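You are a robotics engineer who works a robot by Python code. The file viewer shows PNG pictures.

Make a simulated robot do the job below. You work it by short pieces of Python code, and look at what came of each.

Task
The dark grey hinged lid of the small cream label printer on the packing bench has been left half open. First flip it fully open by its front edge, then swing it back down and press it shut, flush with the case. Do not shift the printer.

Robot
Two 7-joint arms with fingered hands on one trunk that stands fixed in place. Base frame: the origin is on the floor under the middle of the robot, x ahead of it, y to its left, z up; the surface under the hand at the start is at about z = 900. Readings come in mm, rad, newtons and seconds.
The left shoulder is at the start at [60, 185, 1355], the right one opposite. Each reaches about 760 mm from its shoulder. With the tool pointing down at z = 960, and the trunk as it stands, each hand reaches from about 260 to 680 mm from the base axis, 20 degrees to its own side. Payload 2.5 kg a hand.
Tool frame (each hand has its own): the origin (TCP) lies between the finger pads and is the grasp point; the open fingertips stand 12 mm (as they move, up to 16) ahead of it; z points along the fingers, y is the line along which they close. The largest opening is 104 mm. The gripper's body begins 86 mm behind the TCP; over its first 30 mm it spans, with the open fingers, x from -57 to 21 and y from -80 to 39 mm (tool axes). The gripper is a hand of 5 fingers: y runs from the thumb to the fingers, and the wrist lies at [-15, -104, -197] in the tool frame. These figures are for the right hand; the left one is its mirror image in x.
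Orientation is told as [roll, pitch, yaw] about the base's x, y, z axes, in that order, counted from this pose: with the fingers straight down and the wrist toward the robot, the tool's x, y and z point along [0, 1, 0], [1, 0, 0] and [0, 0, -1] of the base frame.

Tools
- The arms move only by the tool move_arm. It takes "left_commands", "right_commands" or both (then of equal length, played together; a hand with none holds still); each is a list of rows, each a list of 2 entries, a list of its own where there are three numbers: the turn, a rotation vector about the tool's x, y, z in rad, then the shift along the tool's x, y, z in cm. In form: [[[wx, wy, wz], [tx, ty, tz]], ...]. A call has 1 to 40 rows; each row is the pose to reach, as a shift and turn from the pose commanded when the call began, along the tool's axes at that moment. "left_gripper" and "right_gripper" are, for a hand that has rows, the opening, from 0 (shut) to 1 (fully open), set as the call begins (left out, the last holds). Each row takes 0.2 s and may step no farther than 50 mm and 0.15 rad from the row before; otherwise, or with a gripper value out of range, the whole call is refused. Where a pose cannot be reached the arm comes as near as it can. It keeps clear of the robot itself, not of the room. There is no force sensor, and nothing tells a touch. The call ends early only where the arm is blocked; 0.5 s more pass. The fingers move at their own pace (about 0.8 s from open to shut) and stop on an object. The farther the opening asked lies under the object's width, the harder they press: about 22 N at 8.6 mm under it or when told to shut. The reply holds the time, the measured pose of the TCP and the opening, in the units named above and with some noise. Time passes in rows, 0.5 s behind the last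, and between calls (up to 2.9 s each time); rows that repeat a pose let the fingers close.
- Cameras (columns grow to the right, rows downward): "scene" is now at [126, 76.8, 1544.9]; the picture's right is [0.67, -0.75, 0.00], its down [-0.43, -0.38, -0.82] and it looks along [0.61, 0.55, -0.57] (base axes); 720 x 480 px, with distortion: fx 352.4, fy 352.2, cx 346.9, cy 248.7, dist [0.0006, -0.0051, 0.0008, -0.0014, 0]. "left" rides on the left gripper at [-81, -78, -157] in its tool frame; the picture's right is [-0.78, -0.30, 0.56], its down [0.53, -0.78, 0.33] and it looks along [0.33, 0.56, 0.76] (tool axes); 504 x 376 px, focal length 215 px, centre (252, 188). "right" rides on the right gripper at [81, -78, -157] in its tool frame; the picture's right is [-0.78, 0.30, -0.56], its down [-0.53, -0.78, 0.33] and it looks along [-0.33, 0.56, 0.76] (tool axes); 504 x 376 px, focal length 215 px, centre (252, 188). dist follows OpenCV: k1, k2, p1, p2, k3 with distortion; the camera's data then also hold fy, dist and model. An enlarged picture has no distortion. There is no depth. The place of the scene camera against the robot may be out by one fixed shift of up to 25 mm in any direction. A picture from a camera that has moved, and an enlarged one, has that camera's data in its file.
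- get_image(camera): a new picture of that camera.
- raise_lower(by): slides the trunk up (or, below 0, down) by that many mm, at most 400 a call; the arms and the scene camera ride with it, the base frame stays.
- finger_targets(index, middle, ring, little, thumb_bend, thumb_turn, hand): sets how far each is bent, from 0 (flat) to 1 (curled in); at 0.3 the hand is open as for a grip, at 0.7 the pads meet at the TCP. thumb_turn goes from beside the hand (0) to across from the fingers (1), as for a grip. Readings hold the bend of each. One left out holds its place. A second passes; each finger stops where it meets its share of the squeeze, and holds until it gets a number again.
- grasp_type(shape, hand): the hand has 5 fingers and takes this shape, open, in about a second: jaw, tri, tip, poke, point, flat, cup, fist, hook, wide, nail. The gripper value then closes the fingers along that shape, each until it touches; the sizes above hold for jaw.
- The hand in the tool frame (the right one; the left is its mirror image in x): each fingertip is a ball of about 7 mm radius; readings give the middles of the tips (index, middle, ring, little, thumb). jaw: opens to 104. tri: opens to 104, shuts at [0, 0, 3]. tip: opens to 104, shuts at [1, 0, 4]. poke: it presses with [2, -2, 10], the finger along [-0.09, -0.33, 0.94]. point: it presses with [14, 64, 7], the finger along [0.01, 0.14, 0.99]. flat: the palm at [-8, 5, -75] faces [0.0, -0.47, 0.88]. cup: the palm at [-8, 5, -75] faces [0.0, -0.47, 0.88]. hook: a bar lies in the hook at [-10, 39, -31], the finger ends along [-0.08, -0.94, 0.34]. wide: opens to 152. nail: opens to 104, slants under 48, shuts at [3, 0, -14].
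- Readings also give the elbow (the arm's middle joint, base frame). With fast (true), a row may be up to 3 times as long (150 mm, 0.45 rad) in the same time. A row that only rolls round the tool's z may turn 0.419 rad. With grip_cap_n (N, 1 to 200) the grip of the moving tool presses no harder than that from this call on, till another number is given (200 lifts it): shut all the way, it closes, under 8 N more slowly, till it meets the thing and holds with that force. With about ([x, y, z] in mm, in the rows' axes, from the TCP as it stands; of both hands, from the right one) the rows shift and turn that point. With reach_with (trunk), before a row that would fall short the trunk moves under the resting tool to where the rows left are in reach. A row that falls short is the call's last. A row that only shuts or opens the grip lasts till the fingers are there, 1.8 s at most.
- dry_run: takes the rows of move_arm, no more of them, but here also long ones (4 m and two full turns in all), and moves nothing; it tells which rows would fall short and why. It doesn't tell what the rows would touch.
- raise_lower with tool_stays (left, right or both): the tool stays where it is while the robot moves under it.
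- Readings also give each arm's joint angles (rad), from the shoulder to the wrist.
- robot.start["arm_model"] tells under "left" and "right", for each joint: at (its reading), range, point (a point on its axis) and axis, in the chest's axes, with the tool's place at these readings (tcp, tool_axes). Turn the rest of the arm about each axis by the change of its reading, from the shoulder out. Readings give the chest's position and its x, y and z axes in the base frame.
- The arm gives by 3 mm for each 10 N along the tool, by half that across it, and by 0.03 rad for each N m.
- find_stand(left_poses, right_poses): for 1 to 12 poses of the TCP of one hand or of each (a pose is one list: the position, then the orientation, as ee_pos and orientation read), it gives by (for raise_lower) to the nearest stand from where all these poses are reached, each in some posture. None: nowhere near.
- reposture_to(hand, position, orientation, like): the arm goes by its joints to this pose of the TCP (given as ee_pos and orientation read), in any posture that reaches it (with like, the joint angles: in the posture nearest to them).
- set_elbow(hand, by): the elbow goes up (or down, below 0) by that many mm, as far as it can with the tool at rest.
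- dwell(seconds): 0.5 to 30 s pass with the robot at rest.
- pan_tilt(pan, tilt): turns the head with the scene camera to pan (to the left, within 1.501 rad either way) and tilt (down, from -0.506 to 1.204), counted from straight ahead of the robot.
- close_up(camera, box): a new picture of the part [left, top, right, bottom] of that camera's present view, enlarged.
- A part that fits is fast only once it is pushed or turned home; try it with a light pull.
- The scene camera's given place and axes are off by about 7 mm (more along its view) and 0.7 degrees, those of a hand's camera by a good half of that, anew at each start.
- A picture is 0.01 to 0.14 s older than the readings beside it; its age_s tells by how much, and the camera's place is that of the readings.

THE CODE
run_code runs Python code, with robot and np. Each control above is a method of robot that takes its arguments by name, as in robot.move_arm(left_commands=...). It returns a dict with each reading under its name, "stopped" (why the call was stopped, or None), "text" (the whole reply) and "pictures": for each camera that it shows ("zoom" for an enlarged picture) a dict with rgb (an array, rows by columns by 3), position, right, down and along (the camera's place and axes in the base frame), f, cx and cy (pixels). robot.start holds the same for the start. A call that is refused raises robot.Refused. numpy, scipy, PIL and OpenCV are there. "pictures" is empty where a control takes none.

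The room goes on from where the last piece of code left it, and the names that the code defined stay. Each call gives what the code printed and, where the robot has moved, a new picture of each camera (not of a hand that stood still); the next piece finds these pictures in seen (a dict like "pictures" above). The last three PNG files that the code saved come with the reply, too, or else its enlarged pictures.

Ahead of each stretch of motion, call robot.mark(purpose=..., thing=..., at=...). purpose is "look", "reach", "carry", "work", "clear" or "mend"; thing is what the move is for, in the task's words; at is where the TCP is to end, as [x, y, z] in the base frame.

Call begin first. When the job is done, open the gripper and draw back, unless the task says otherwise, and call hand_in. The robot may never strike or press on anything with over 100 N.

Request:
begin()

```text
The code runs in /workdir/runs/start0.
clock: 0.0
left_ee_pos: [336.1, 373.4, 1324.6]
left_orientation: [0.001, -0.001, 0.0]
left_grip_width: 103.6
left_shape: jaw
left_bend: [0.3, 0.3, 0.3, 0.3, 0.3, 0.97]
left_fingertips: [[-6.3, 58.2, 3.4], [11.3, 59.0, 4.2], [28.4, 60.4, -0.2], [43.0, 57.1, -18.5], [0.2, -58.4, 1.8]]
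left_joint angles: [-0.3, 1.431, 1.121, 2.028, 1.573, -1.759, 0.337]
left_elbow: [65.2, 453.9, 1334.4]
right_ee_pos: [440.1, 57.6, 1340.5]
right_orientation: [0.0, 0.001, 0.0]
right_grip_width: 103.7
right_shape: jaw
right_bend: [0.3, 0.3, 0.3, 0.3, 0.3, 0.97]
right_fingertips: [[5.9, 58.0, 3.5], [-11.5, 59.2, 4.8], [-28.2, 59.5, 0.4], [-43.0, 57.0, -18.9], [-0.3, -59.5, 2.5]]
right_joint angles: [2.049, 0.166, -1.442, 1.585, -1.735, 1.674, -1.742]
right_elbow: [299.3, -207.0, 1479.0]
trunk travel left (down, up): [-750.0, 190.0]
chest position: [0.6, -0.8, 1355.4]
chest axes: [[1.0, -0.0002, 0.0], [0.0002, 1.0, 0.0], [0.0, 0.0, 1.0]]
head pan, tilt: [0.73, 0.609]
at 0 s; pictures: scene, right, left
```

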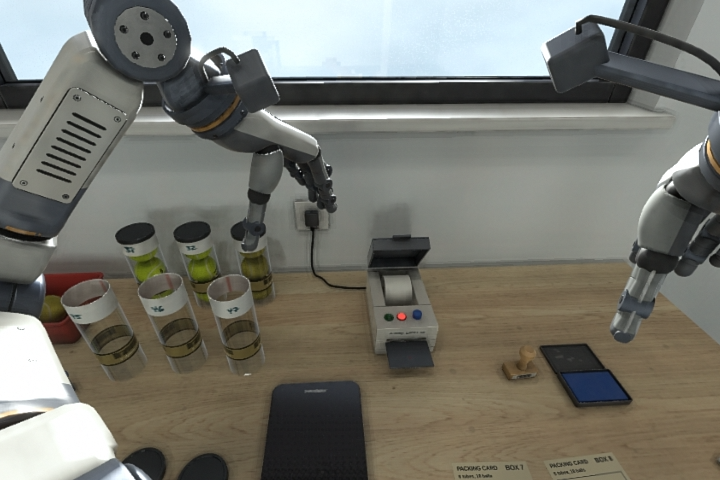

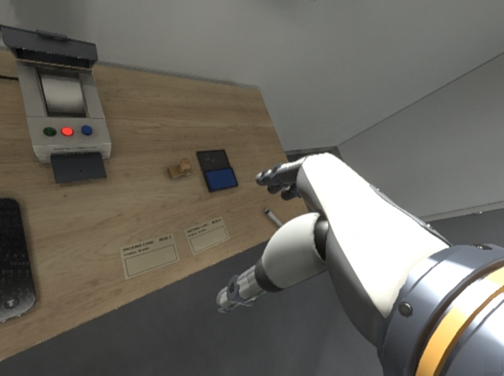

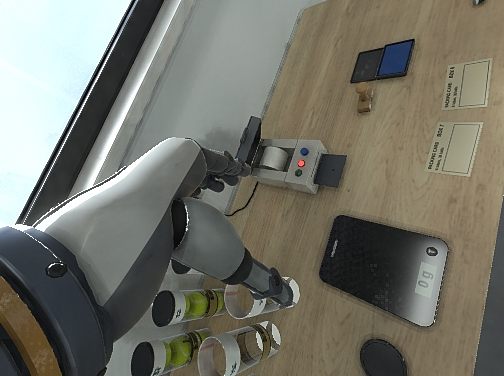

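```python
from PIL import Image
import cv2
S=robot.start
print(S.keys())
for k,p in S['pictures'].items():
    print(k,{a:(b if a!='rgb' else b.shape) for a,b in p.items()})
print(S['arm_model'])
Z={}
r=robot.close_up(camera='scene',box=[330,220,480,380]); Z['scene']=r['pictures']['zoom']
r=robot.close_up(camera='right',box=[0,10,150,200]); Z['right']=r['pictures']['zoom']
r=robot.close_up(camera='left',box=[220,100,360,210]); Z['left']=r['pictures']['zoom']
for k,p in Z.items():
    print(k,{a:(b if a!='rgb' else b.shape) for a,b in p.items()})
    Image.fromarray(p['rgb']).save(f'z_{k}.png')
```

```text
dict_keys(['stopped', 'text', 'clock', 'left_ee_pos', 'left_orientation', 'left_grip_width', 'left_shape', 'left_bend', 'left_fingertips', 'left_joint angles', 'left_elbow', 'right_ee_pos', 'right_orientation', 'right_grip_width', 'right_shape', 'right_bend', 'right_fingertips', 'right_joint angles', 'right_elbow', 'trunk travel left (down, up)', 'chest position', 'chest axes', 'head pan, tilt', 'pictures', 'arm_model'])
scene {'position': array([ 126. ,   76.8, 1544.9]), 'right': array([ 0.6659, -0.7461,  0.    ]), 'down': array([-0.4274, -0.3814, -0.8197]), 'along': array([ 0.6115,  0.5458, -0.5729]), 'f': 352.4, 'cx': 346.9, 'cy': 248.7, 'fy': 352.2, 'dist': array([ 0.0006, -0.0051,  0.0008, -0.0014,  0.    ]), 'model': 'radial', 'age_s': 0.081, 'rgb': (480, 720, 3)}
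right {'position': array([ 360.7,  137.8, 1499. ]), 'right': array([ 0.2963, -0.7758,  0.5571]), 'down': array([-0.7767, -0.5352, -0.3321]), 'along': array([ 0.5558, -0.3343, -0.7611]), 'f': 214.7, 'cx': 252.0, 'cy': 188.0, 'age_s': 0.061, 'rgb': (376, 504, 3)}
left {'position': array([ 258.8,  292.5, 1481.3]), 'right': array([-0.2967, -0.7763, -0.5562]), 'down': array([-0.7767,  0.5351, -0.3325]), 'along': array([ 0.5557,  0.3334, -0.7616]), 'f': 214.7, 'cx': 252.0, 'cy': 188.0, 'age_s': 0.092, 'rgb': (376, 504, 3)}
{'left': {'at': [-0.29967, 1.43047, 1.1205, 2.02877, 1.57237, -1.75964, 0.33598], 'range': [[-1.15192, 2.96706], [-0.40143, 2.56563], [-2.56563, 2.56563], [0.03491, 2.51327], [-2.86234, 2.86234], [-2.00713, 2.00713], [-3.00197, 3.00197]], 'point': [[60.0, 126.2, 0.0], [60.0, 185.0, 0.0], [56.6, 265.2, -10.8], [62.4, 454.9, -21.6], [119.9, 446.7, 41.3], [230.8, 389.3, 166.4], [263.9, 389.3, 122.5]], 'axis': [[0.0, -1.0, 0.0], [0.9554, 0.0, -0.2952], [0.0413, -0.9902, 0.1337], [0.733, -0.0609, -0.6775], [-0.6273, 0.3248, -0.7079], [-0.2642, -0.9437, -0.1989], [-0.6018, 0.0002, 0.7986]], 'slides': [False, False, False, False, False, False, False], 'tcp': [335.2, 374.3, -30.8], 'tool_axes': [[0.001, 1.0, 0.0005], [1.0, -0.001, 0.0], [0.0, 0.0005, -1.0]]}, 'right': {'at': [2.04902, 0.16511, -1.44112, 1.58476, -1.73556, 1.67377, -1.74097], 'range': [[-1.15192, 2.96706], [-0.40143, 2.56563], [-2.56563, 2.56563], [0.03491, 2.51327], [-2.86234, 2.86234], [-2.00713, 2.00713], [-3.00197, 3.00197]], 'point': [[60.0, -126.2, 0.0], [60.0, -185.0, 0.0], [130.9, -198.3, 36.8], [298.2, -209.8, 126.3], [321.8, -131.3, 150.7], [334.6, 42.1, 183.2], [367.8, 42.1, 139.3]], 'axis': [[0.0, -1.0, 0.0], [0.4601, 0.0, -0.8879], [0.8758, -0.1643, 0.4539], [-0.4751, -0.1276, 0.8706], [0.0729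, 0.9803, 0.1835], [-0.787, 0.1696, -0.5931], [0.6018, -0.0002, -0.7986]], 'slides': [False, False, False, False, False, False, False], 'tcp': [439.1, 57.0, -14.1], 'tool_axes': [[0.0002, 1.0, -0.0001], [1.0, -0.0002, 0.0], [0.0, -0.0001, -1.0]]}}
scene {'position': array([ 126. ,   76.8, 1544.9]), 'right': array([ 0.6659, -0.7461,  0.    ]), 'down': array([-0.4274, -0.3814, -0.8197]), 'along': array([ 0.6115,  0.5458, -0.5729]), 'f': 1060.7, 'cx': 184.6, 'cy': 86.5, 'age_s': 0.081, 'rgb': (482, 720, 3)}
right {'position': array([ 360.7,  137.8, 1499. ]), 'right': array([ 0.2963, -0.7758,  0.5571]), 'down': array([-0.7767, -0.5352, -0.3321]), 'along': array([ 0.5558, -0.3343, -0.7611]), 'f': 424.9, 'cx': 498.7, 'cy': 352.3, 'age_s': 0.061, 'rgb': (376, 504, 3)}
left {'position': array([ 258.8,  292.5, 1481.3]), 'right': array([-0.2967, -0.7763, -0.5562]), 'down': array([-0.7767,  0.5351, -0.3325]), 'along': array([ 0.5557,  0.3334, -0.7616]), 'f': 733.9, 'cx': 122.1, 'cy': 300.8, 'age_s': 0.092, 'rgb': (376, 504, 3)}
at 0 s; pictures: z_scene.png, z_right.png, z_left.png
```

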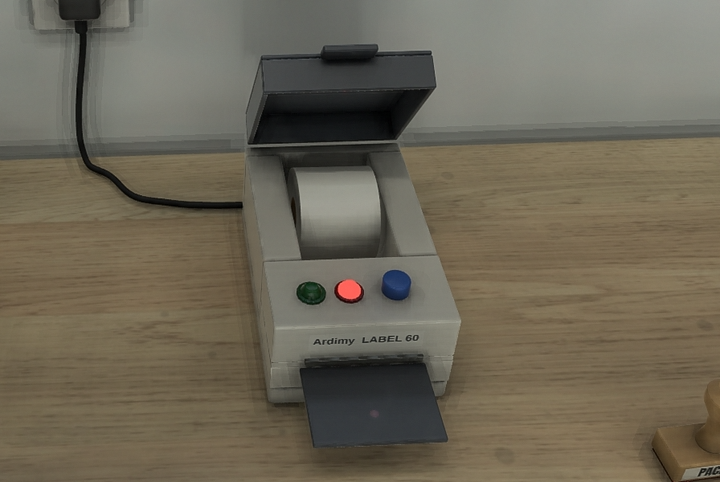

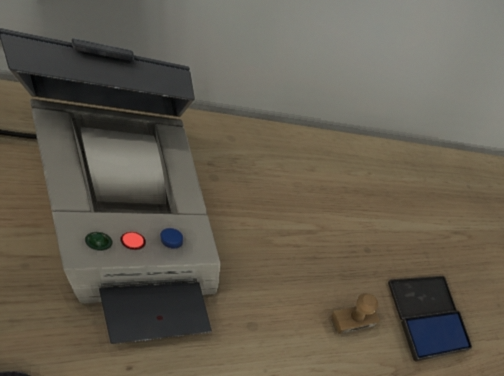

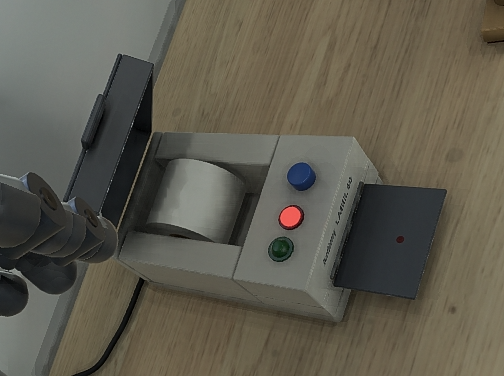

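```python
def cu(cam,box,name,scale=2):
    r=robot.close_up(camera=cam,box=box); p=r['pictures']['zoom']; Z[name]=p
    im=Image.fromarray(p['rgb']); 
    a=np.asarray(im).astype(float)/255
    a=(a**0.7*255).astype(np.uint8)
    im=Image.fromarray(a).resize((im.width*scale,im.height*scale),Image.LANCZOS); im.save(name+'.png')
    print(name,p['f'],p['cx'],p['cy'],p['rgb'].shape)
    return p
cu('scene',[340,228,460,308],'s1')
cu('right',[0,18,120,108],'r1')
cu('left',[225,108,315,198],'l1')
```

```text
s1 2110.9 41.4 125.3 (482, 720, 3)
r1 897.0 1052.8 710.2 (376, 504, 3)
l1 897.0 176.8 334.2 (376, 504, 3)
at 0 s; pictures: s1.png, r1.png, l1.png
```

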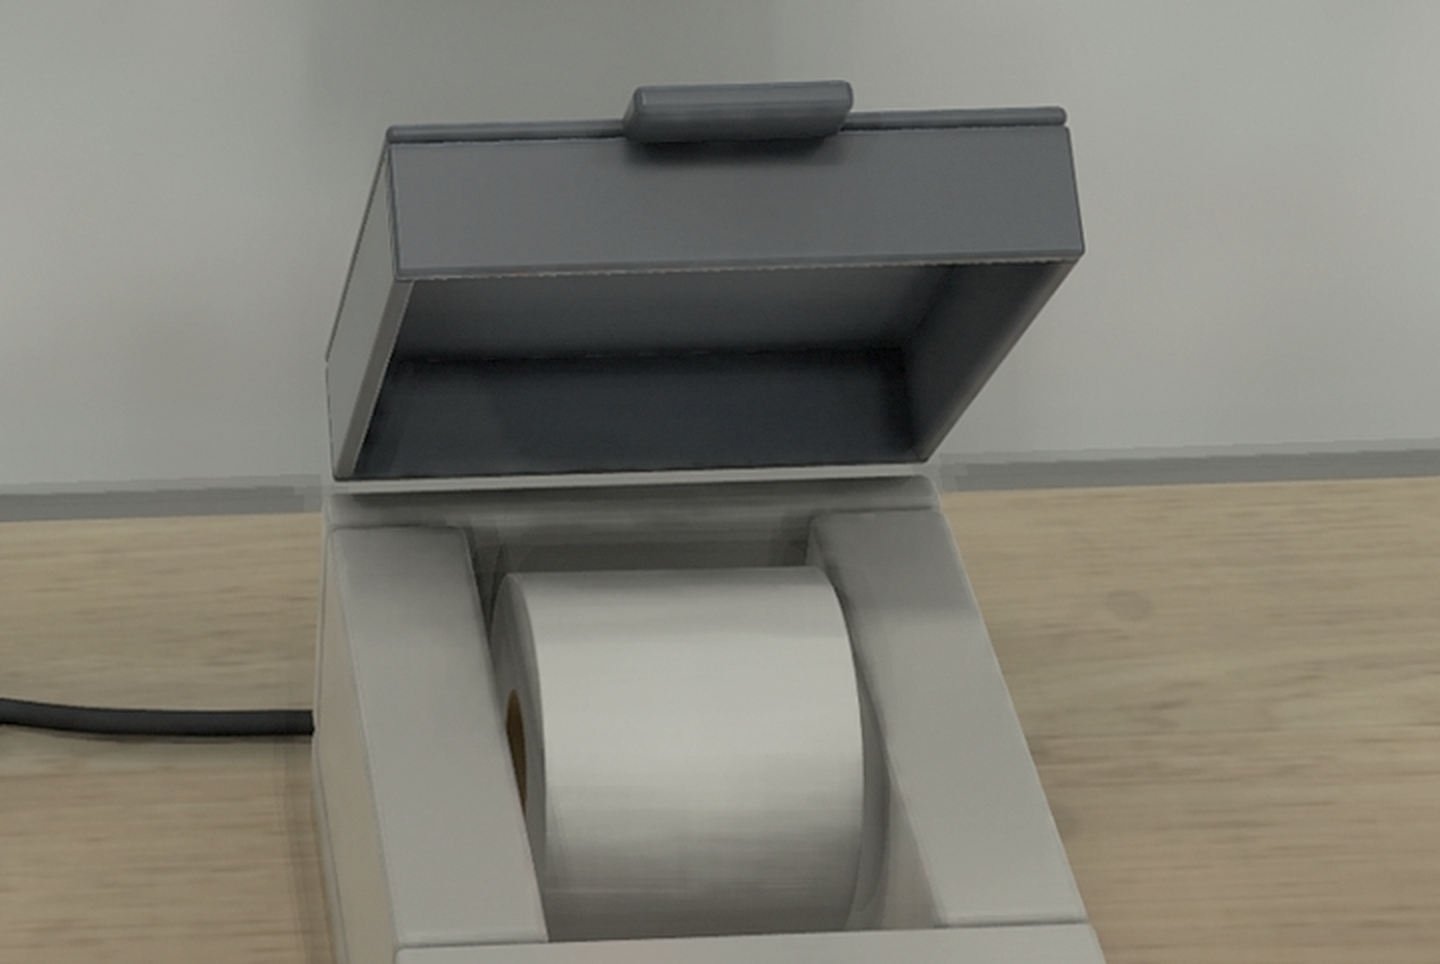

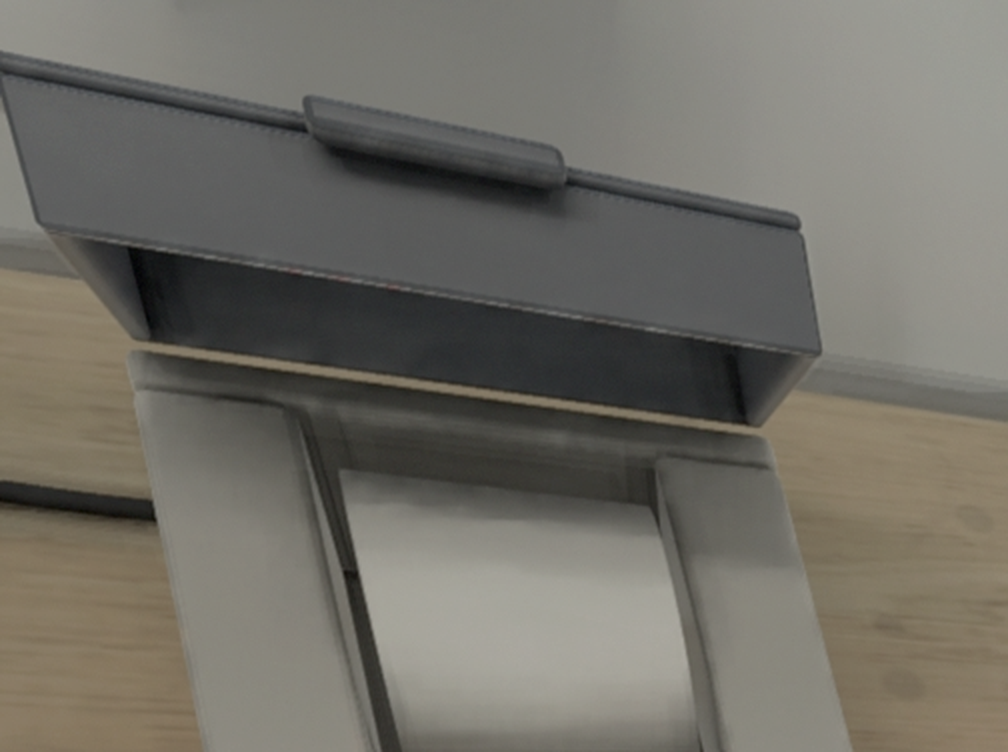

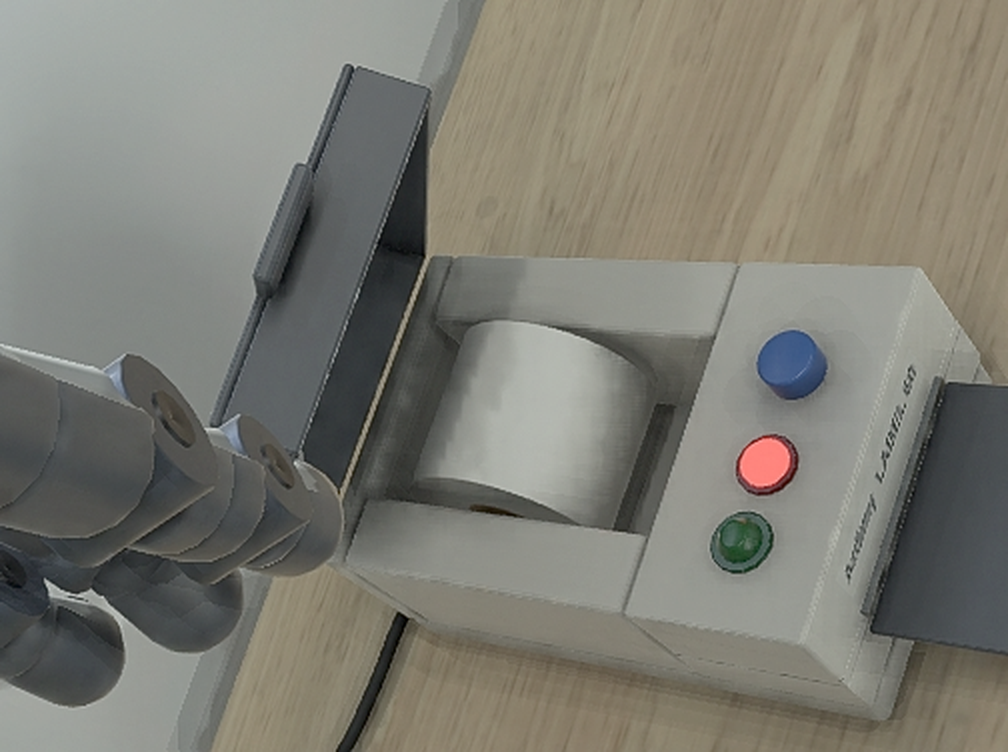

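```python
def ray(p,u,v):
    d=p['right']*(u-p['cx'])/p['f']+p['down']*(v-p['cy'])/p.get('fy',p['f'])+p['along']
    return np.array(p['position'],float),d/np.linalg.norm(d)
def tri(obs):
    A=np.zeros((3,3));b=np.zeros(3);R=[]
    for p,u,v in obs:
        o,d=ray(p,u,v);M=np.eye(3)-np.outer(d,d);A+=M;b+=M@o;R.append((o,M))
    X=np.linalg.solve(A,b)
    return X,[round(float(np.linalg.norm(M@(X-o))),1) for o,M in R]
def proj(p,X):
    d=np.array(X)-p['position'];z=d@p['along']
    return np.array([p['cx']+p['f']*(d@p['right'])/z,p['cy']+p.get('fy',p['f'])*(d@p['down'])/z])
pts={
'TR':dict(s1=(1064,110),r1=(800,218),l1=(348,66)),
'BR':dict(s1=(1083,254),r1=(820,354),l1=(431,91)),
'TL':dict(s1=(390,129),r1=(-3,55)),
'BL':dict(s1=(397,279),r1=(40,226)),
'hR':dict(s1=(925,461),r1=(760,427),l1=(425,258)),
'hL':dict(s1=(335,480),r1=(138,340)),
'cR':dict(s1=(930,477),r1=(766,438),l1=(432,257)),
'cL':dict(s1=(331,494),r1=(130,352),l1=(340,565)),
'sR':dict(s1=(1088,922),l1=(738,265),right=(2*206,2*214)),
'sL':dict(s1=(397,948),l1=(626,613),right=(2*52,2*211)),
'tabR':dict(s1=(848,83),r1=(558,150),l1=(300,165)),
'tabL':dict(s1=(637,89),r1=(308,98),l1=(255,277)),
'red':dict(scene=(2*349,2*289),right=(2*133,2*240),l1=(769,464)),
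'fR':dict(scene=(2*460,2*320),right=(2*220,2*263),l1=(919,268)),
'fL':dict(scene=(2*275,2*329),right=(2*65,2*269),l1=(803,644)),
'dot':dict(scene=(2*375,2*413),right=(2*159,2*317),left=(2*400.5,2*239.5)),
}
P={}
np.set_printoptions(precision=1,suppress=True)
for k,o in pts.items():
    X,e=tri([(Z[c],u/2,v/2) for c,(u,v) in o.items()]);P[k]=X
    s=''
    hc=[(Z[c],u/2,v/2) for c,(u,v) in o.items() if c[0]!='s']
    if len(hc)>1: s=tri(hc)
    print(k,X,e,s)
```

```text
TR [ 706.5  371.8 1129. ] [10.1, 6.3, 6.3] (array([ 710.7,  377.7, 1119.3]), [3.2, 3.2])
BR [ 690.2  355.9 1114.4] [9.7, 6.1, 6.1] (array([ 693.4,  361.2, 1105.6]), [3.3, 3.3])
TL [ 591.1  423.2 1164.2] [1.4, 1.4] 
BL [ 579.5  412.2 1146. ] [0.7, 0.7] 
hR [ 740.   406.1 1013.3] [9.5, 5.3, 6.5] (array([747.5, 413.6, 998.7]), [2.7, 2.7])
hL [ 627.9  459.7 1051. ] [1.1, 1.1] 
cR [ 740.1  404.3 1010.7] [9.1, 5.3, 6.1] (array([746.3, 411.1, 997.9]), [2.8, 2.8])
cL [ 644.   482.  1020.1] [8.8, 2.5, 8.2] (array([656. , 495.9, 995.7]), [0.7, 0.7])
sR [ 651.3  314.8 1009.8] [8.5, 5.4, 4.6] (array([ 652.9,  319. , 1001.8]), [2.3, 2.3])
sL [ 561.4  399.2 1013.4] [6.9, 5.7, 3.5] (array([565.9, 406.3, 998.4]), [1.9, 1.9])
tabR [ 669.   394.1 1143.1] [9.9, 5.9, 6.6] (array([ 674.2,  401.1, 1131.9]), [3.0, 3.0])
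tabL [ 643.   419.8 1143.4] [9.5, 5.9, 6.7] (array([ 649. ,  428. , 1130.9]), [3.3, 3.3])
red [ 576.3  338.2 1016.5] [7.7, 3.6, 5.8] (array([ 580.1,  343.5, 1002.7]), [1.7, 1.7])
fR [ 608.3  271.  1009.9] [7.7, 4.3, 5.0] (array([ 609.5,  274.3, 1002. ]), [2.2, 2.2])
fL [ 520.6  357.2 1009.8] [6.7, 3.2, 5.4] (array([523.4, 362.7, 996.1]), [1.7, 1.7])
dot [535.1 285.1 972.6] [7.3, 3.1, 5.0] (array([535.9, 288.6, 963.7]), [1.3, 1.3])
at 0 s; pictures: none, as the robot has not moved
```

```python
from scipy.spatial.transform import Rotation as Rot
R0=np.array([[0,1,0],[1,0,0],[0,0,-1]],float).T
def Rof(rpy): return Rot.from_euler('xyz',rpy).as_matrix()@R0
def tips(r,h):
    return np.array(r[h+'_ee_pos'])+np.array(r[h+'_fingertips'])@Rof(r[h+'_orientation']).T
cu('scene',[230,160,350,260],'s2')
cu('scene',[590,230,720,350],'s3')
cu('scene',[440,330,660,480],'s4')
for h,n in(('left','s2'),('right','s3')):
    for t in tips(S,h): print(h,t,proj(Z[n],t)*2)
```

```text
s2 1698.4 633.7 427.7 (482, 720, 3)
s3 1401.6 -802.3 76.3 (482, 720, 3)
s4 1119.9 -291.0 -258.5 (482, 720, 3)
left [ 394.3  367.1 1321.3] [981.5 538.3]
left [ 395.1  384.7 1320.5] [895.2 498.3]
left [ 396.5  401.8 1324.9] [815.6 426.3]
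left [ 393.2  416.4 1343.2] [715.4 282. ]
left [ 277.7  373.6 1322.7] [196.7 891.5]
right [ 498.1   63.5 1336.9] [523.7 288.9]
right [ 499.3   46.1 1335.6] [691.8 353. ]
right [ 499.6   29.4 1340. ] [884.9 383.2]
right [ 497.1   14.6 1359.3] [1144.6  313.8]
right [ 380.6   57.3 1338.1] [353.4 877.7]
at 0 s; pictures: s2.png, s3.png, s4.png
```

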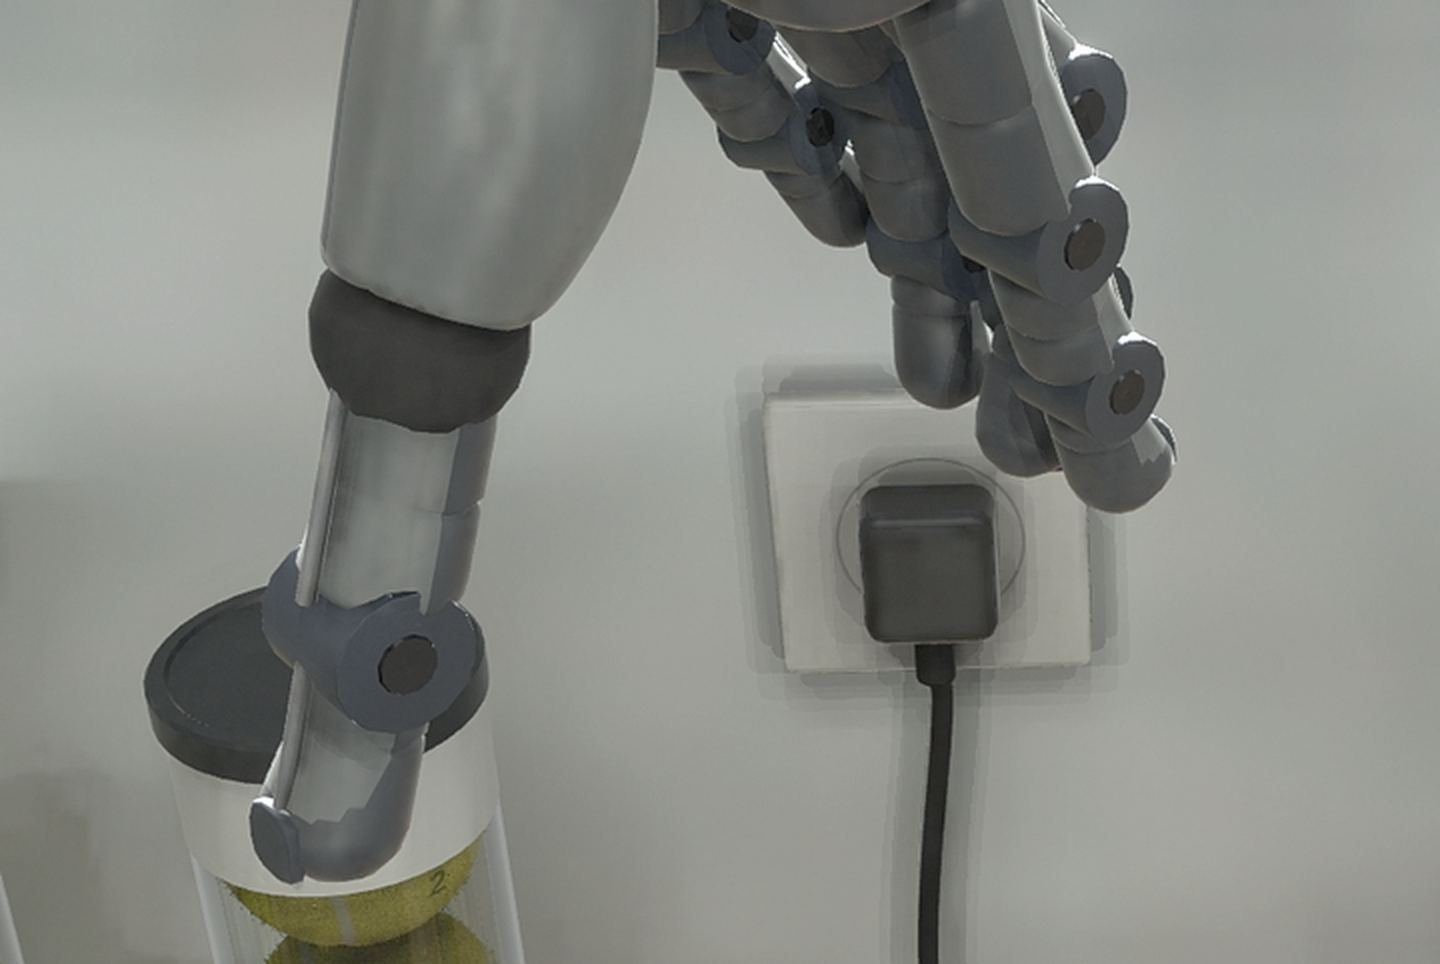

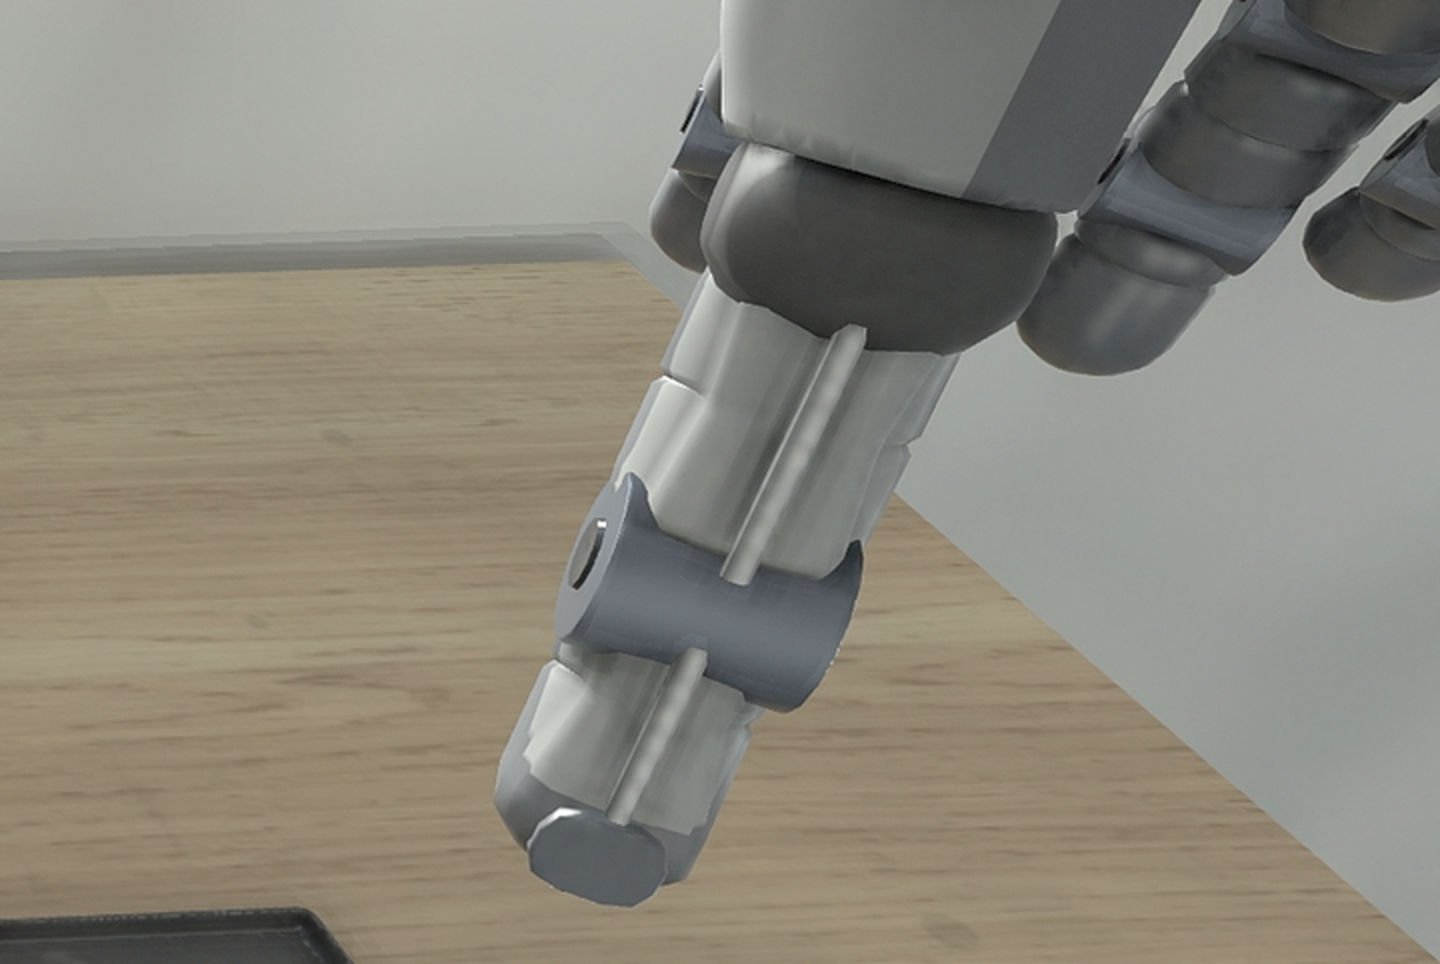

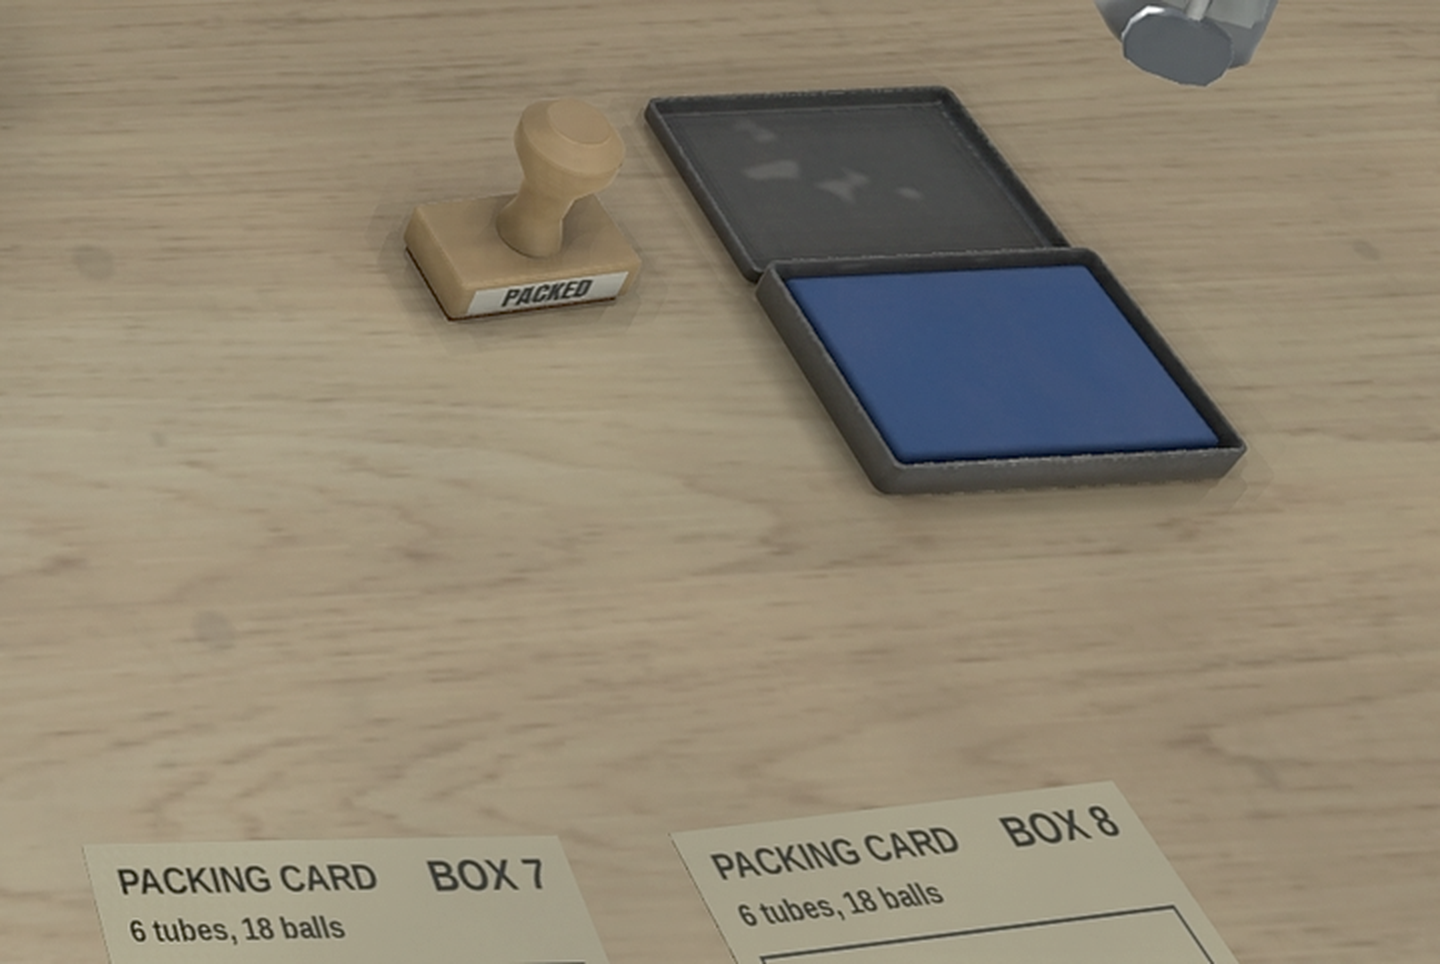

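```python
cu('right',[110,140,310,320],'r2')
cu('left',[340,20,504,190],'l2')
cu('left',[170,130,320,320],'l3')
for h,n in(('left','l3'),('right','r2')):
    for t in tips(S,h): print(h,t,proj(Z[n],t)*2)
```

```text
r2 448.5 339.7 100.3 (376, 504, 3)
l2 474.9 -53.4 371.6 (376, 504, 3)
l3 424.9 265.9 114.8 (376, 504, 3)
left [ 394.3  367.1 1321.3] [497.  183.3]
left [ 395.1  384.7 1320.5] [448.  218.3]
left [ 396.5  401.8 1324.9] [390.1 242.6]
left [ 393.2  416.4 1343.2] [304.2 259.7]
left [ 277.7  373.6 1322.7] [637.1 666.8]
right [ 498.1   63.5 1336.9] [711.6 148.1]
right [ 499.3   46.1 1335.6] [761.4 183.9]
right [ 499.6   29.4 1340. ] [819.8 211.8]
right [ 497.1   14.6 1359.3] [913.2 226.1]
right [ 380.6   57.3 1338.1] [560.3 653.8]
at 0 s; pictures: r2.png, l2.png, l3.png
```

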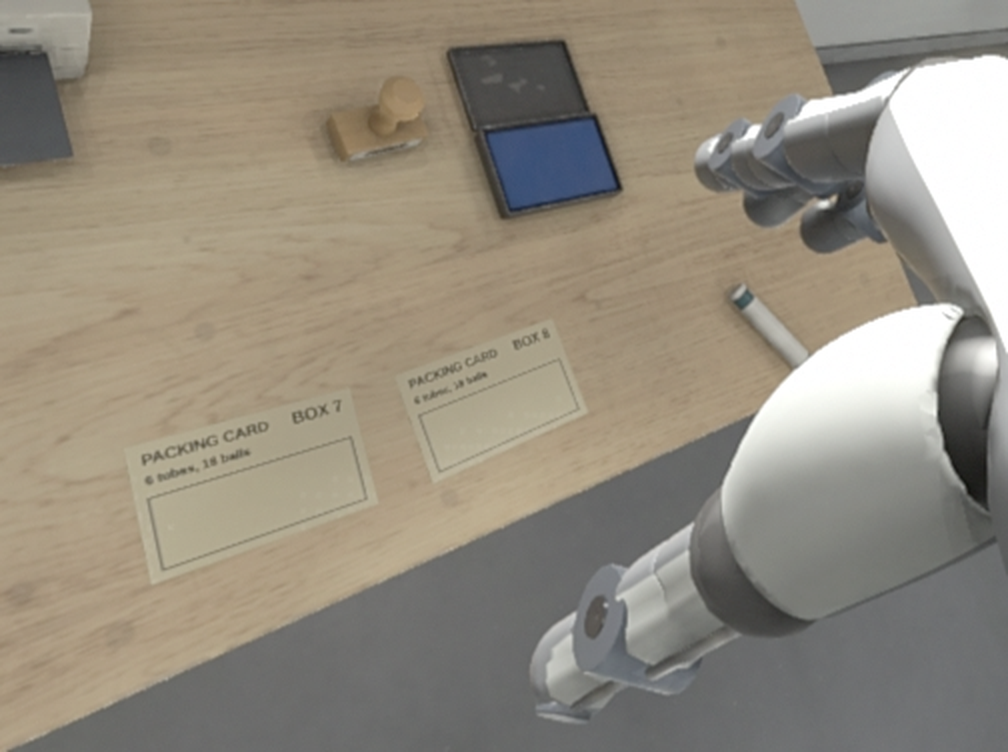

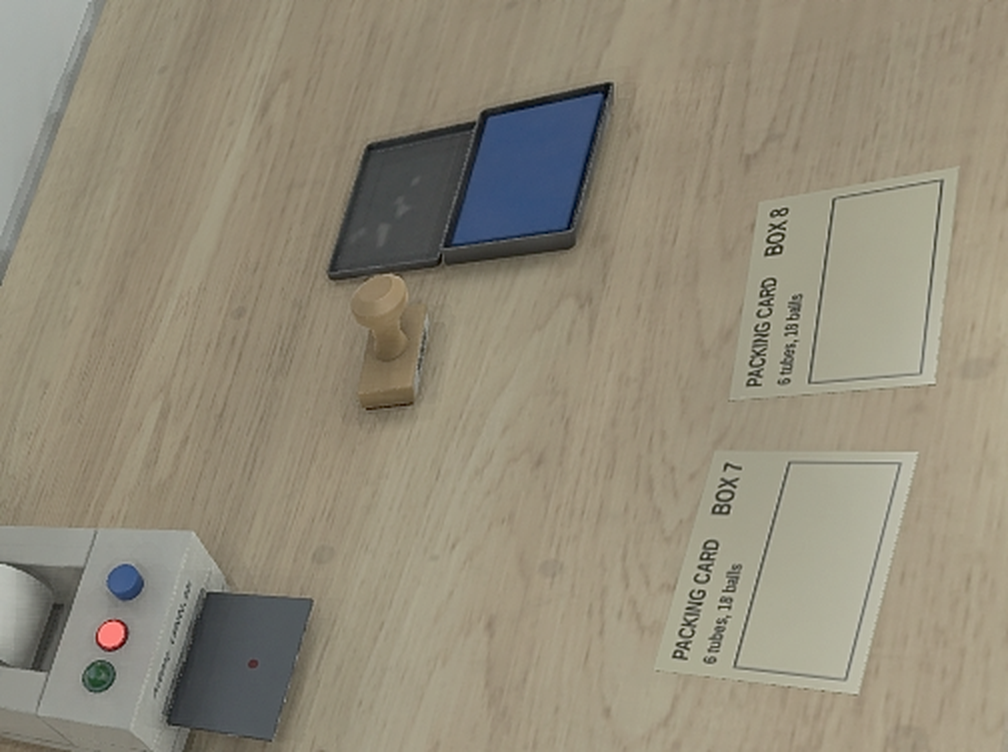

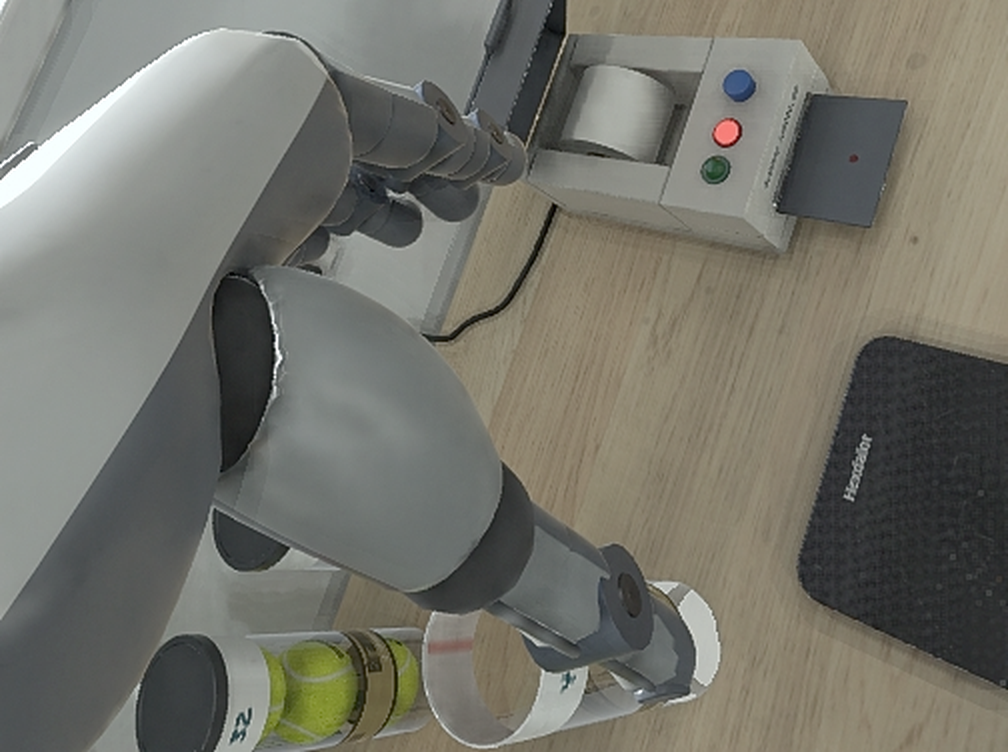

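```python
from scipy.optimize import least_squares
tab={
'c7TL':dict(s4=(82,846),r2=(124,449),l2=(656,671)),
'c7TR':dict(s4=(558,836),r2=(349,388),l2=(716,451)),
'c7BL':dict(r2=(152,583),l2=(858,694)),
'c7BR':dict(r2=(378,503),l2=(918,452)),
'c8TL':dict(s4=(669,833),r2=(396,375),l2=(729,401)),
'c8TR':dict(s4=(1114,781),r2=(553,319),l2=(760,201)),
'c8BL':dict(r2=(433,481),l2=(935,384)),
'c8BR':dict(r2=(588,413),l2=(959,167)),
'k1':dict(s4=(95,263),r2=(160,146),l2=(323,553)),
'k2':dict(s4=(213,630),r2=(204,329),l2=(551,568)),
'k3':dict(s1=(1130,606),r1=(973,518),l1=(487,207)),
}
oth={'pb':dict(s4=(789,279),r2=(485,135),l2=(452,245)),'pf':dict(s4=(1245,449),r2=(622,189),l2=(612,83)),'pl':dict(s4=(648,102),r2=(448,49),l2=(329,274))}
TL_,TR_=tips(S,'left'),tips(S,'right')
known=[('s2',TL_[0],(1118,462)),('s2',TL_[1],(1025,428)),('s2',TL_[2],(937,362)),('s2',TL_[3],(835,205)),('s2',TL_[4],(340,818)),
('s3',TR_[0],(712,215)),('s3',TR_[2],(1098,305)),('s3',TR_[3],(1378,235)),('s3',TR_[4],(598,795)),
('r2',TR_[0],(722,165)),('r2',TR_[1],(770,200)),('r2',TR_[2],(828,225)),('r2',TR_[4],(567,668)),
('l3',TL_[0],(500,160)),('l3',TL_[1],(450,195)),('l3',TL_[2],(396,222)),('l3',TL_[4],(655,660))]
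allp={**pts,**tab,**oth}; names=list(allp)
ci={'s':0,'r':1,'l':2}
def corr(p,c):
    q=dict(p);B=np.array([p['right'],p['down'],p['along']]).T
    B2=B@Rot.from_rotvec(c[3:6]).as_matrix()
    q['right'],q['down'],q['along']=B2.T
    q['position']=p['position']+B@c[:3]
    return q
def res(x):
    C=x[:18].reshape(3,6);zt=x[18];X=x[19:].reshape(-1,3);r=[]
    Q={k:corr(p,C[ci[k[0]]]) for k,p in Z.items()}
    for i,n in enumerate(names):
        for c,uv in allp[n].items():
            r+=list((proj(Q[c],X[i])-np.array(uv)/2)/Q[c]['f']/0.0012)
        if n in tab: r.append((X[i,2]-zt)/0.5)
    for c,Xk,uv in known:
        dist=np.linalg.norm(Xk-Q[c]['position'])
        r+=list((proj(Q[c],Xk)-np.array(uv)/2)/Q[c]['f']*dist/1.5)
    r+=list(C[0,:3]/15)+list(C[0,3:]/0.01)
    for j in(1,2): r+=list(C[j,:3]/3)+list(C[j,3:]/0.006)
    r.append((zt-900)/10)
    return np.array(r)
X0=np.array([tri([(Z[c],u/2,v/2) for c,(u,v) in allp[n].items()])[0] for n in names])
sol=least_squares(res,np.r_[np.zeros(18),900,X0.ravel()],loss='soft_l1',x_scale='jac')
CC=sol.x[:18].reshape(3,6)
np.set_printoptions(precision=4); print(CC,sol.x[18],sol.cost,len(sol.fun),np.abs(sol.fun).max()); np.set_printoptions(precision=1)
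P=dict(zip(names,sol.x[19:].reshape(-1,3)))
for n in names: print(n,P[n])
```

```text
[[-16.4752   7.769    6.6002  -0.0039  -0.0023  -0.0009]
 [ -0.9719  -3.8831  -2.673   -0.0009  -0.0055   0.0023]
 [ -0.4086   3.7619   5.3894  -0.0077  -0.0079   0.0109]] 896.8348366162492 27.86143060374767 230 6.746474861053638
TR [ 720.8  389.8 1107.3]
BR [ 703.7  373.3 1092.2]
TL [ 631.3  476.9 1109. ]
BL [ 615.9  462.5 1091. ]
hR [759.6 428.3 982.3]
hL [669.4 515.  984.8]
cR [759.  426.2 980.4]
cL [665.8 514.3 983.1]
sR [663.9 331.8 981.5]
sL [571.4 420.7 983.8]
tabR [ 682.3  413.3 1121.8]
tabL [ 655.9  440.4 1121.6]
red [586.6 356.4 986.9]
fR [619.  285.7 981.3]
fL [527.8 376.1 981. ]
dot [542.1 300.8 942.9]
c7TL [439.4 143.7 896.9]
c7TR [526.1  51.1 896.9]
c7BL [385.   92.5 896.8]
c7BR [471.1   0.3 896.8]
c8TL [547.2  29.1 896.8]
c8TR [641.3 -56.4 896.8]
c8BL [496.8 -26.8 896.8]
c8BR [ 590.2 -111.8  896.8]
k1 [605.9 228.5 896.8]
k2 [517.3 144.3 896.8]
k3 [846.1 415.8 896.9]
pb [737.8  56.8 910.5]
pf [765.9 -62.6 910.8]
pl [788.  113.9 905.5]
at 0 s; pictures: none, as the robot has not moved
```

```python
U=np.array([1,1,0])/2**.5; V=np.array([-1,1,0])/2**.5; W=np.array([0,0,1.])
B=np.array([U,V,W]).T
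def uvz(X): return np.array(X)@B
def xyz(q): return B@np.array(q,float)
def cp(p,k): return corr(p,CC[ci[k[0]]])
Q={k:cp(p,k) for k,p in Z.items()}
F={k:cp(p,k) for k,p in S['pictures'].items()}
for n in pts: print(n,uvz(P[n]))
def onz(p,u,v,z):
    o,d=ray(p,u,v);return o+d*(z-o[2])/d[2]
print('table back',uvz(onz(Q['s1'],600,241,897)),uvz(onz(Q['s1'],50,260,897)))
print('socket', uvz(onz(Q['s2'],545,332,1000)))
print('tube top',[ (uvz(x[0]),x[1]) for x in [tri([(F['scene'],229,288),(Q['l3'],484/2,675/2)]), tri([(F['scene'],161,286),(F['left'],220,360)]), tri([(F['scene'],192,231),(Q['l3'],180/2,695/2)])]])
Rl=Rof(S['left_orientation']);pl=np.array(S['left_ee_pos'])
for n,a,b in (('PIP',(1085,243),(447,108)),('DIP',(1127,392),(497,140)),('thumbIP',(408,664),(628,595))):
    X,e=tri([(Q['s2'],a[0]/2,a[1]/2),(Q['l3'],b[0]/2,b[1]/2)]);print(n,(X-pl)@Rl,e)
AM=S['arm_model']['left']
def fk(q):
    Rm=np.eye(3);t=np.zeros(3);pt=[]
    for i in range(7):
        a=np.array(AM['axis'][i]);a/=np.linalg.norm(a);p=np.array(AM['point'][i])
        pt.append(Rm@p+t)
        Ri=Rot.from_rotvec(a*(q[i]-AM['at'][i])).as_matrix()
        t=Rm@(p-Ri@p)+t;Rm=Rm@Ri
    return Rm@np.array(AM['tcp'])+t,Rm@np.array(AM['tool_axes']).T,np.array(pt)
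for e in (0.035,0.1,0.2,0.3,0.4,0.5,0.7):
    q=np.array(AM['at']);q[3]=e;p,R_,pt=fk(q);print(e,np.linalg.norm(pt[5]-pt[1]),(pt[5]-p)@R_)
```

```text
TR [ 785.3 -234.1 1107.3]
BR [ 761.5 -233.6 1092.2]
TL [ 783.6 -109.2 1109. ]
BL [ 762.6 -108.4 1091. ]
hR [ 840.  -234.2  982.3]
hL [ 837.5 -109.2  984.8]
cR [ 838.  -235.3  980.4]
cL [ 834.5 -107.1  983.1]
sR [ 704.1 -234.9  981.5]
sL [ 701.5 -106.5  983.8]
tabR [ 774.7 -190.2 1121.8]
tabL [ 775.2 -152.3 1121.6]
red [ 666.8 -162.7  986.9]
fR [ 639.7 -235.7  981.3]
fL [ 639.2 -107.2  981. ]
dot [ 596.  -170.6  942.9]
table back [ 936.4 -333.2  897. ] [936.4 -65.2 897. ]
socket [1004.5  -12.  1000. ]
tube top [(array([ 628.2,  168.1, 1117.2]), [2.5, 2.5]), (array([ 621.1,  272.7, 1130.6]), [4.5, 4.5]), (array([ 863.6,  304.4, 1091.3]), [2.7, 2.7])]
PIP [-16.   45.3 -35.2] [0.3, 0.3]
DIP [-12.8  54.  -10. ] [0.7, 0.7]
thumbIP [ -8.3 -51.5 -17.2] [0.1, 0.1]
0.035 530.6651804270363 [  15.  -104.4 -197.2]
0.1 531.3827526351123 [  15.  -104.4 -197.2]
0.2 531.3911354121614 [  15.  -104.4 -197.2]
0.3 530.0717874900249 [  15.  -104.4 -197.2]
0.4 527.4280100785171 [  15.  -104.4 -197.2]
0.5 523.4664184190079 [  15.  -104.4 -197.2]
0.7 511.63271735923746 [  15.  -104.4 -197.2]
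at 0 s; pictures: none, as the robot has not moved
```

```python
H=np.array([838.,982.])
def lid(th,a,n,v):
    t=np.radians(th)
    return xyz([H[0]-a*np.cos(t)+n*np.sin(t),v,H[1]+a*np.sin(t)+n*np.cos(t)])
TIP=np.array([-14,63,0.])
def ori(down,yaw=35,roll=0): return [np.radians(roll),-np.radians(90-down),np.radians(yaw)]
def pose(tip,o): return list(np.array(tip)-Rof(o)@TIP)+list(o)
def wrist(ps): return np.array(ps[:3])+Rof(ps[3:])@np.array([15,-104.4,-197.2])
key={'start':pose(lid(55,143,11,-165),ori(48)),'open':pose(lid(110,143,11,-163),ori(48,33)),'open115':pose(lid(115,143,11,-163),ori(48,33)),
'hook':pose(xyz([920,-120,1098]),ori(57)),'hook2':pose(xyz([922,-118,1096]),ori(57)),'shut':pose(lid(0,118,35,-140),ori(85,30))}
for k,ps in key.items():
    w=wrist(ps);print(k,np.array(ps),w,[round(np.linalg.norm(w-np.array([60.6,184.2,z]))) for z in (1355,1250,1200,1175,1150)])
    print(robot.find_stand(left_poses=[[list(map(float,ps[:3])),list(map(float,ps[3:]))]])['text'] if False else '')
try:
    for k,ps in key.items():
        print(k,robot.find_stand(left_poses=[[float(x) for x in ps]])['text'])
    print(robot.find_stand(left_poses=[[float(x) for x in ps] for ps in key.values()]))
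except Exception as e: print(e)
```

```text
start [ 611.2  408.9 1063.3    0.    -0.7    0.6] [ 431.  301. 1140.] [444, 404, 393, 390, 388]

open [ 702.8  505.4 1070.5    0.    -0.7    0.6] [ 518.9  403.9 1147.1] [549, 519, 511, 509, 508]

open115 [ 710.7  513.3 1064.8    0.    -0.7    0.6] [ 526.8  411.8 1141.5] [561, 530, 522, 520, 519]

hook [ 684.1  546.8 1063.7    0.    -0.6    0.6] [ 515.8  447.3 1172.2] [557, 531, 526, 526, 526]

hook2 [ 684.1  549.7 1061.7    0.    -0.6    0.6] [ 515.8  450.1 1170.2] [559, 533, 528, 527, 528]

shut [ 546.8  390.9 1011.5    0.    -0.1    0.5] [ 434.3  343.3 1198.9] [435, 409, 406, 407, 409]

start by: -100.0
open by: None
open115 by: None
hook by: None
hook2 by: None
shut by: -100.0
{'stopped': None, 'text': 'by: None', 'by': None, 'pictures': {}}
at 0 s; pictures: scene
```

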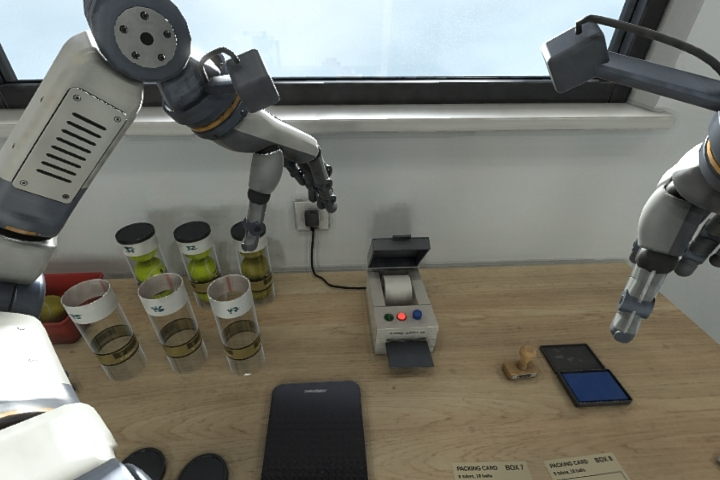

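```python
def rows_from(p0,R0_,poses):
    out=[]
    for ps in poses:
        R1=Rof(ps[3:]);w=Rot.from_matrix(R0_.T@R1).as_rotvec();t=R0_.T@(np.array(ps[:3])-p0)/10
        out.append([[float(x) for x in w],[float(x) for x in t]])
    return out
def up(ps,dz): q=list(ps);q[2]+=dz;return q
r=robot.dry_run(left_commands=rows_from(pl,Rl,[up(key[k],175) for k in ('start','open','open115','hook')]))
print(r['text'])
for k in key:
    r=robot.dry_run(left_commands=rows_from(pl,Rl,[up(key['start'],175),up(key[k],175)]))
    print(k,r['text'])
```

```text
every row is in reach
left fingertips at the last pose, as now bent (base frame): [[728.0, 571.0, 1267.0], [719.0, 586.0, 1267.0], [709.0, 599.0, 1270.0], [689.0, 604.0, 1285.0], [644.0, 520.0, 1204.0]]
start every row is in reach
left fingertips at the last pose, as now bent (base frame): [[651.0, 430.0, 1274.0], [642.0, 445.0, 1274.0], [631.0, 458.0, 1278.0], [610.0, 462.0, 1290.0], [575.0, 385.0, 1197.0]]
open every row is in reach
left fingertips at the last pose, as now bent (base frame): [[743.0, 525.0, 1281.0], [735.0, 541.0, 1281.0], [724.0, 554.0, 1285.0], [703.0, 558.0, 1297.0], [666.0, 483.0, 1204.0]]
open115 every row is in reach
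left fingertips at the last pose, as now bent (base frame): [[751.0, 533.0, 1275.0], [743.0, 548.0, 1275.0], [732.0, 562.0, 1279.0], [711.0, 566.0, 1291.0], [674.0, 491.0, 1198.0]]
hook every row is in reach
left fingertips at the last pose, as now bent (base frame): [[728.0, 571.0, 1267.0], [719.0, 586.0, 1267.0], [709.0, 599.0, 1270.0], [689.0, 604.0, 1285.0], [644.0, 520.0, 1204.0]]
hook2 every row is in reach
left fingertips at the last pose, as now bent (base frame): [[728.0, 574.0, 1265.0], [719.0, 589.0, 1265.0], [709.0, 602.0, 1268.0], [689.0, 607.0, 1283.0], [644.0, 522.0, 1202.0]]
shut every row is in reach
left fingertips at the last pose, as now bent (base frame): [[599.0, 415.0, 1188.0], [591.0, 430.0, 1187.0], [584.0, 446.0, 1191.0], [572.0, 456.0, 1210.0], [495.0, 362.0, 1179.0]]
at 0 s; pictures: scene
```

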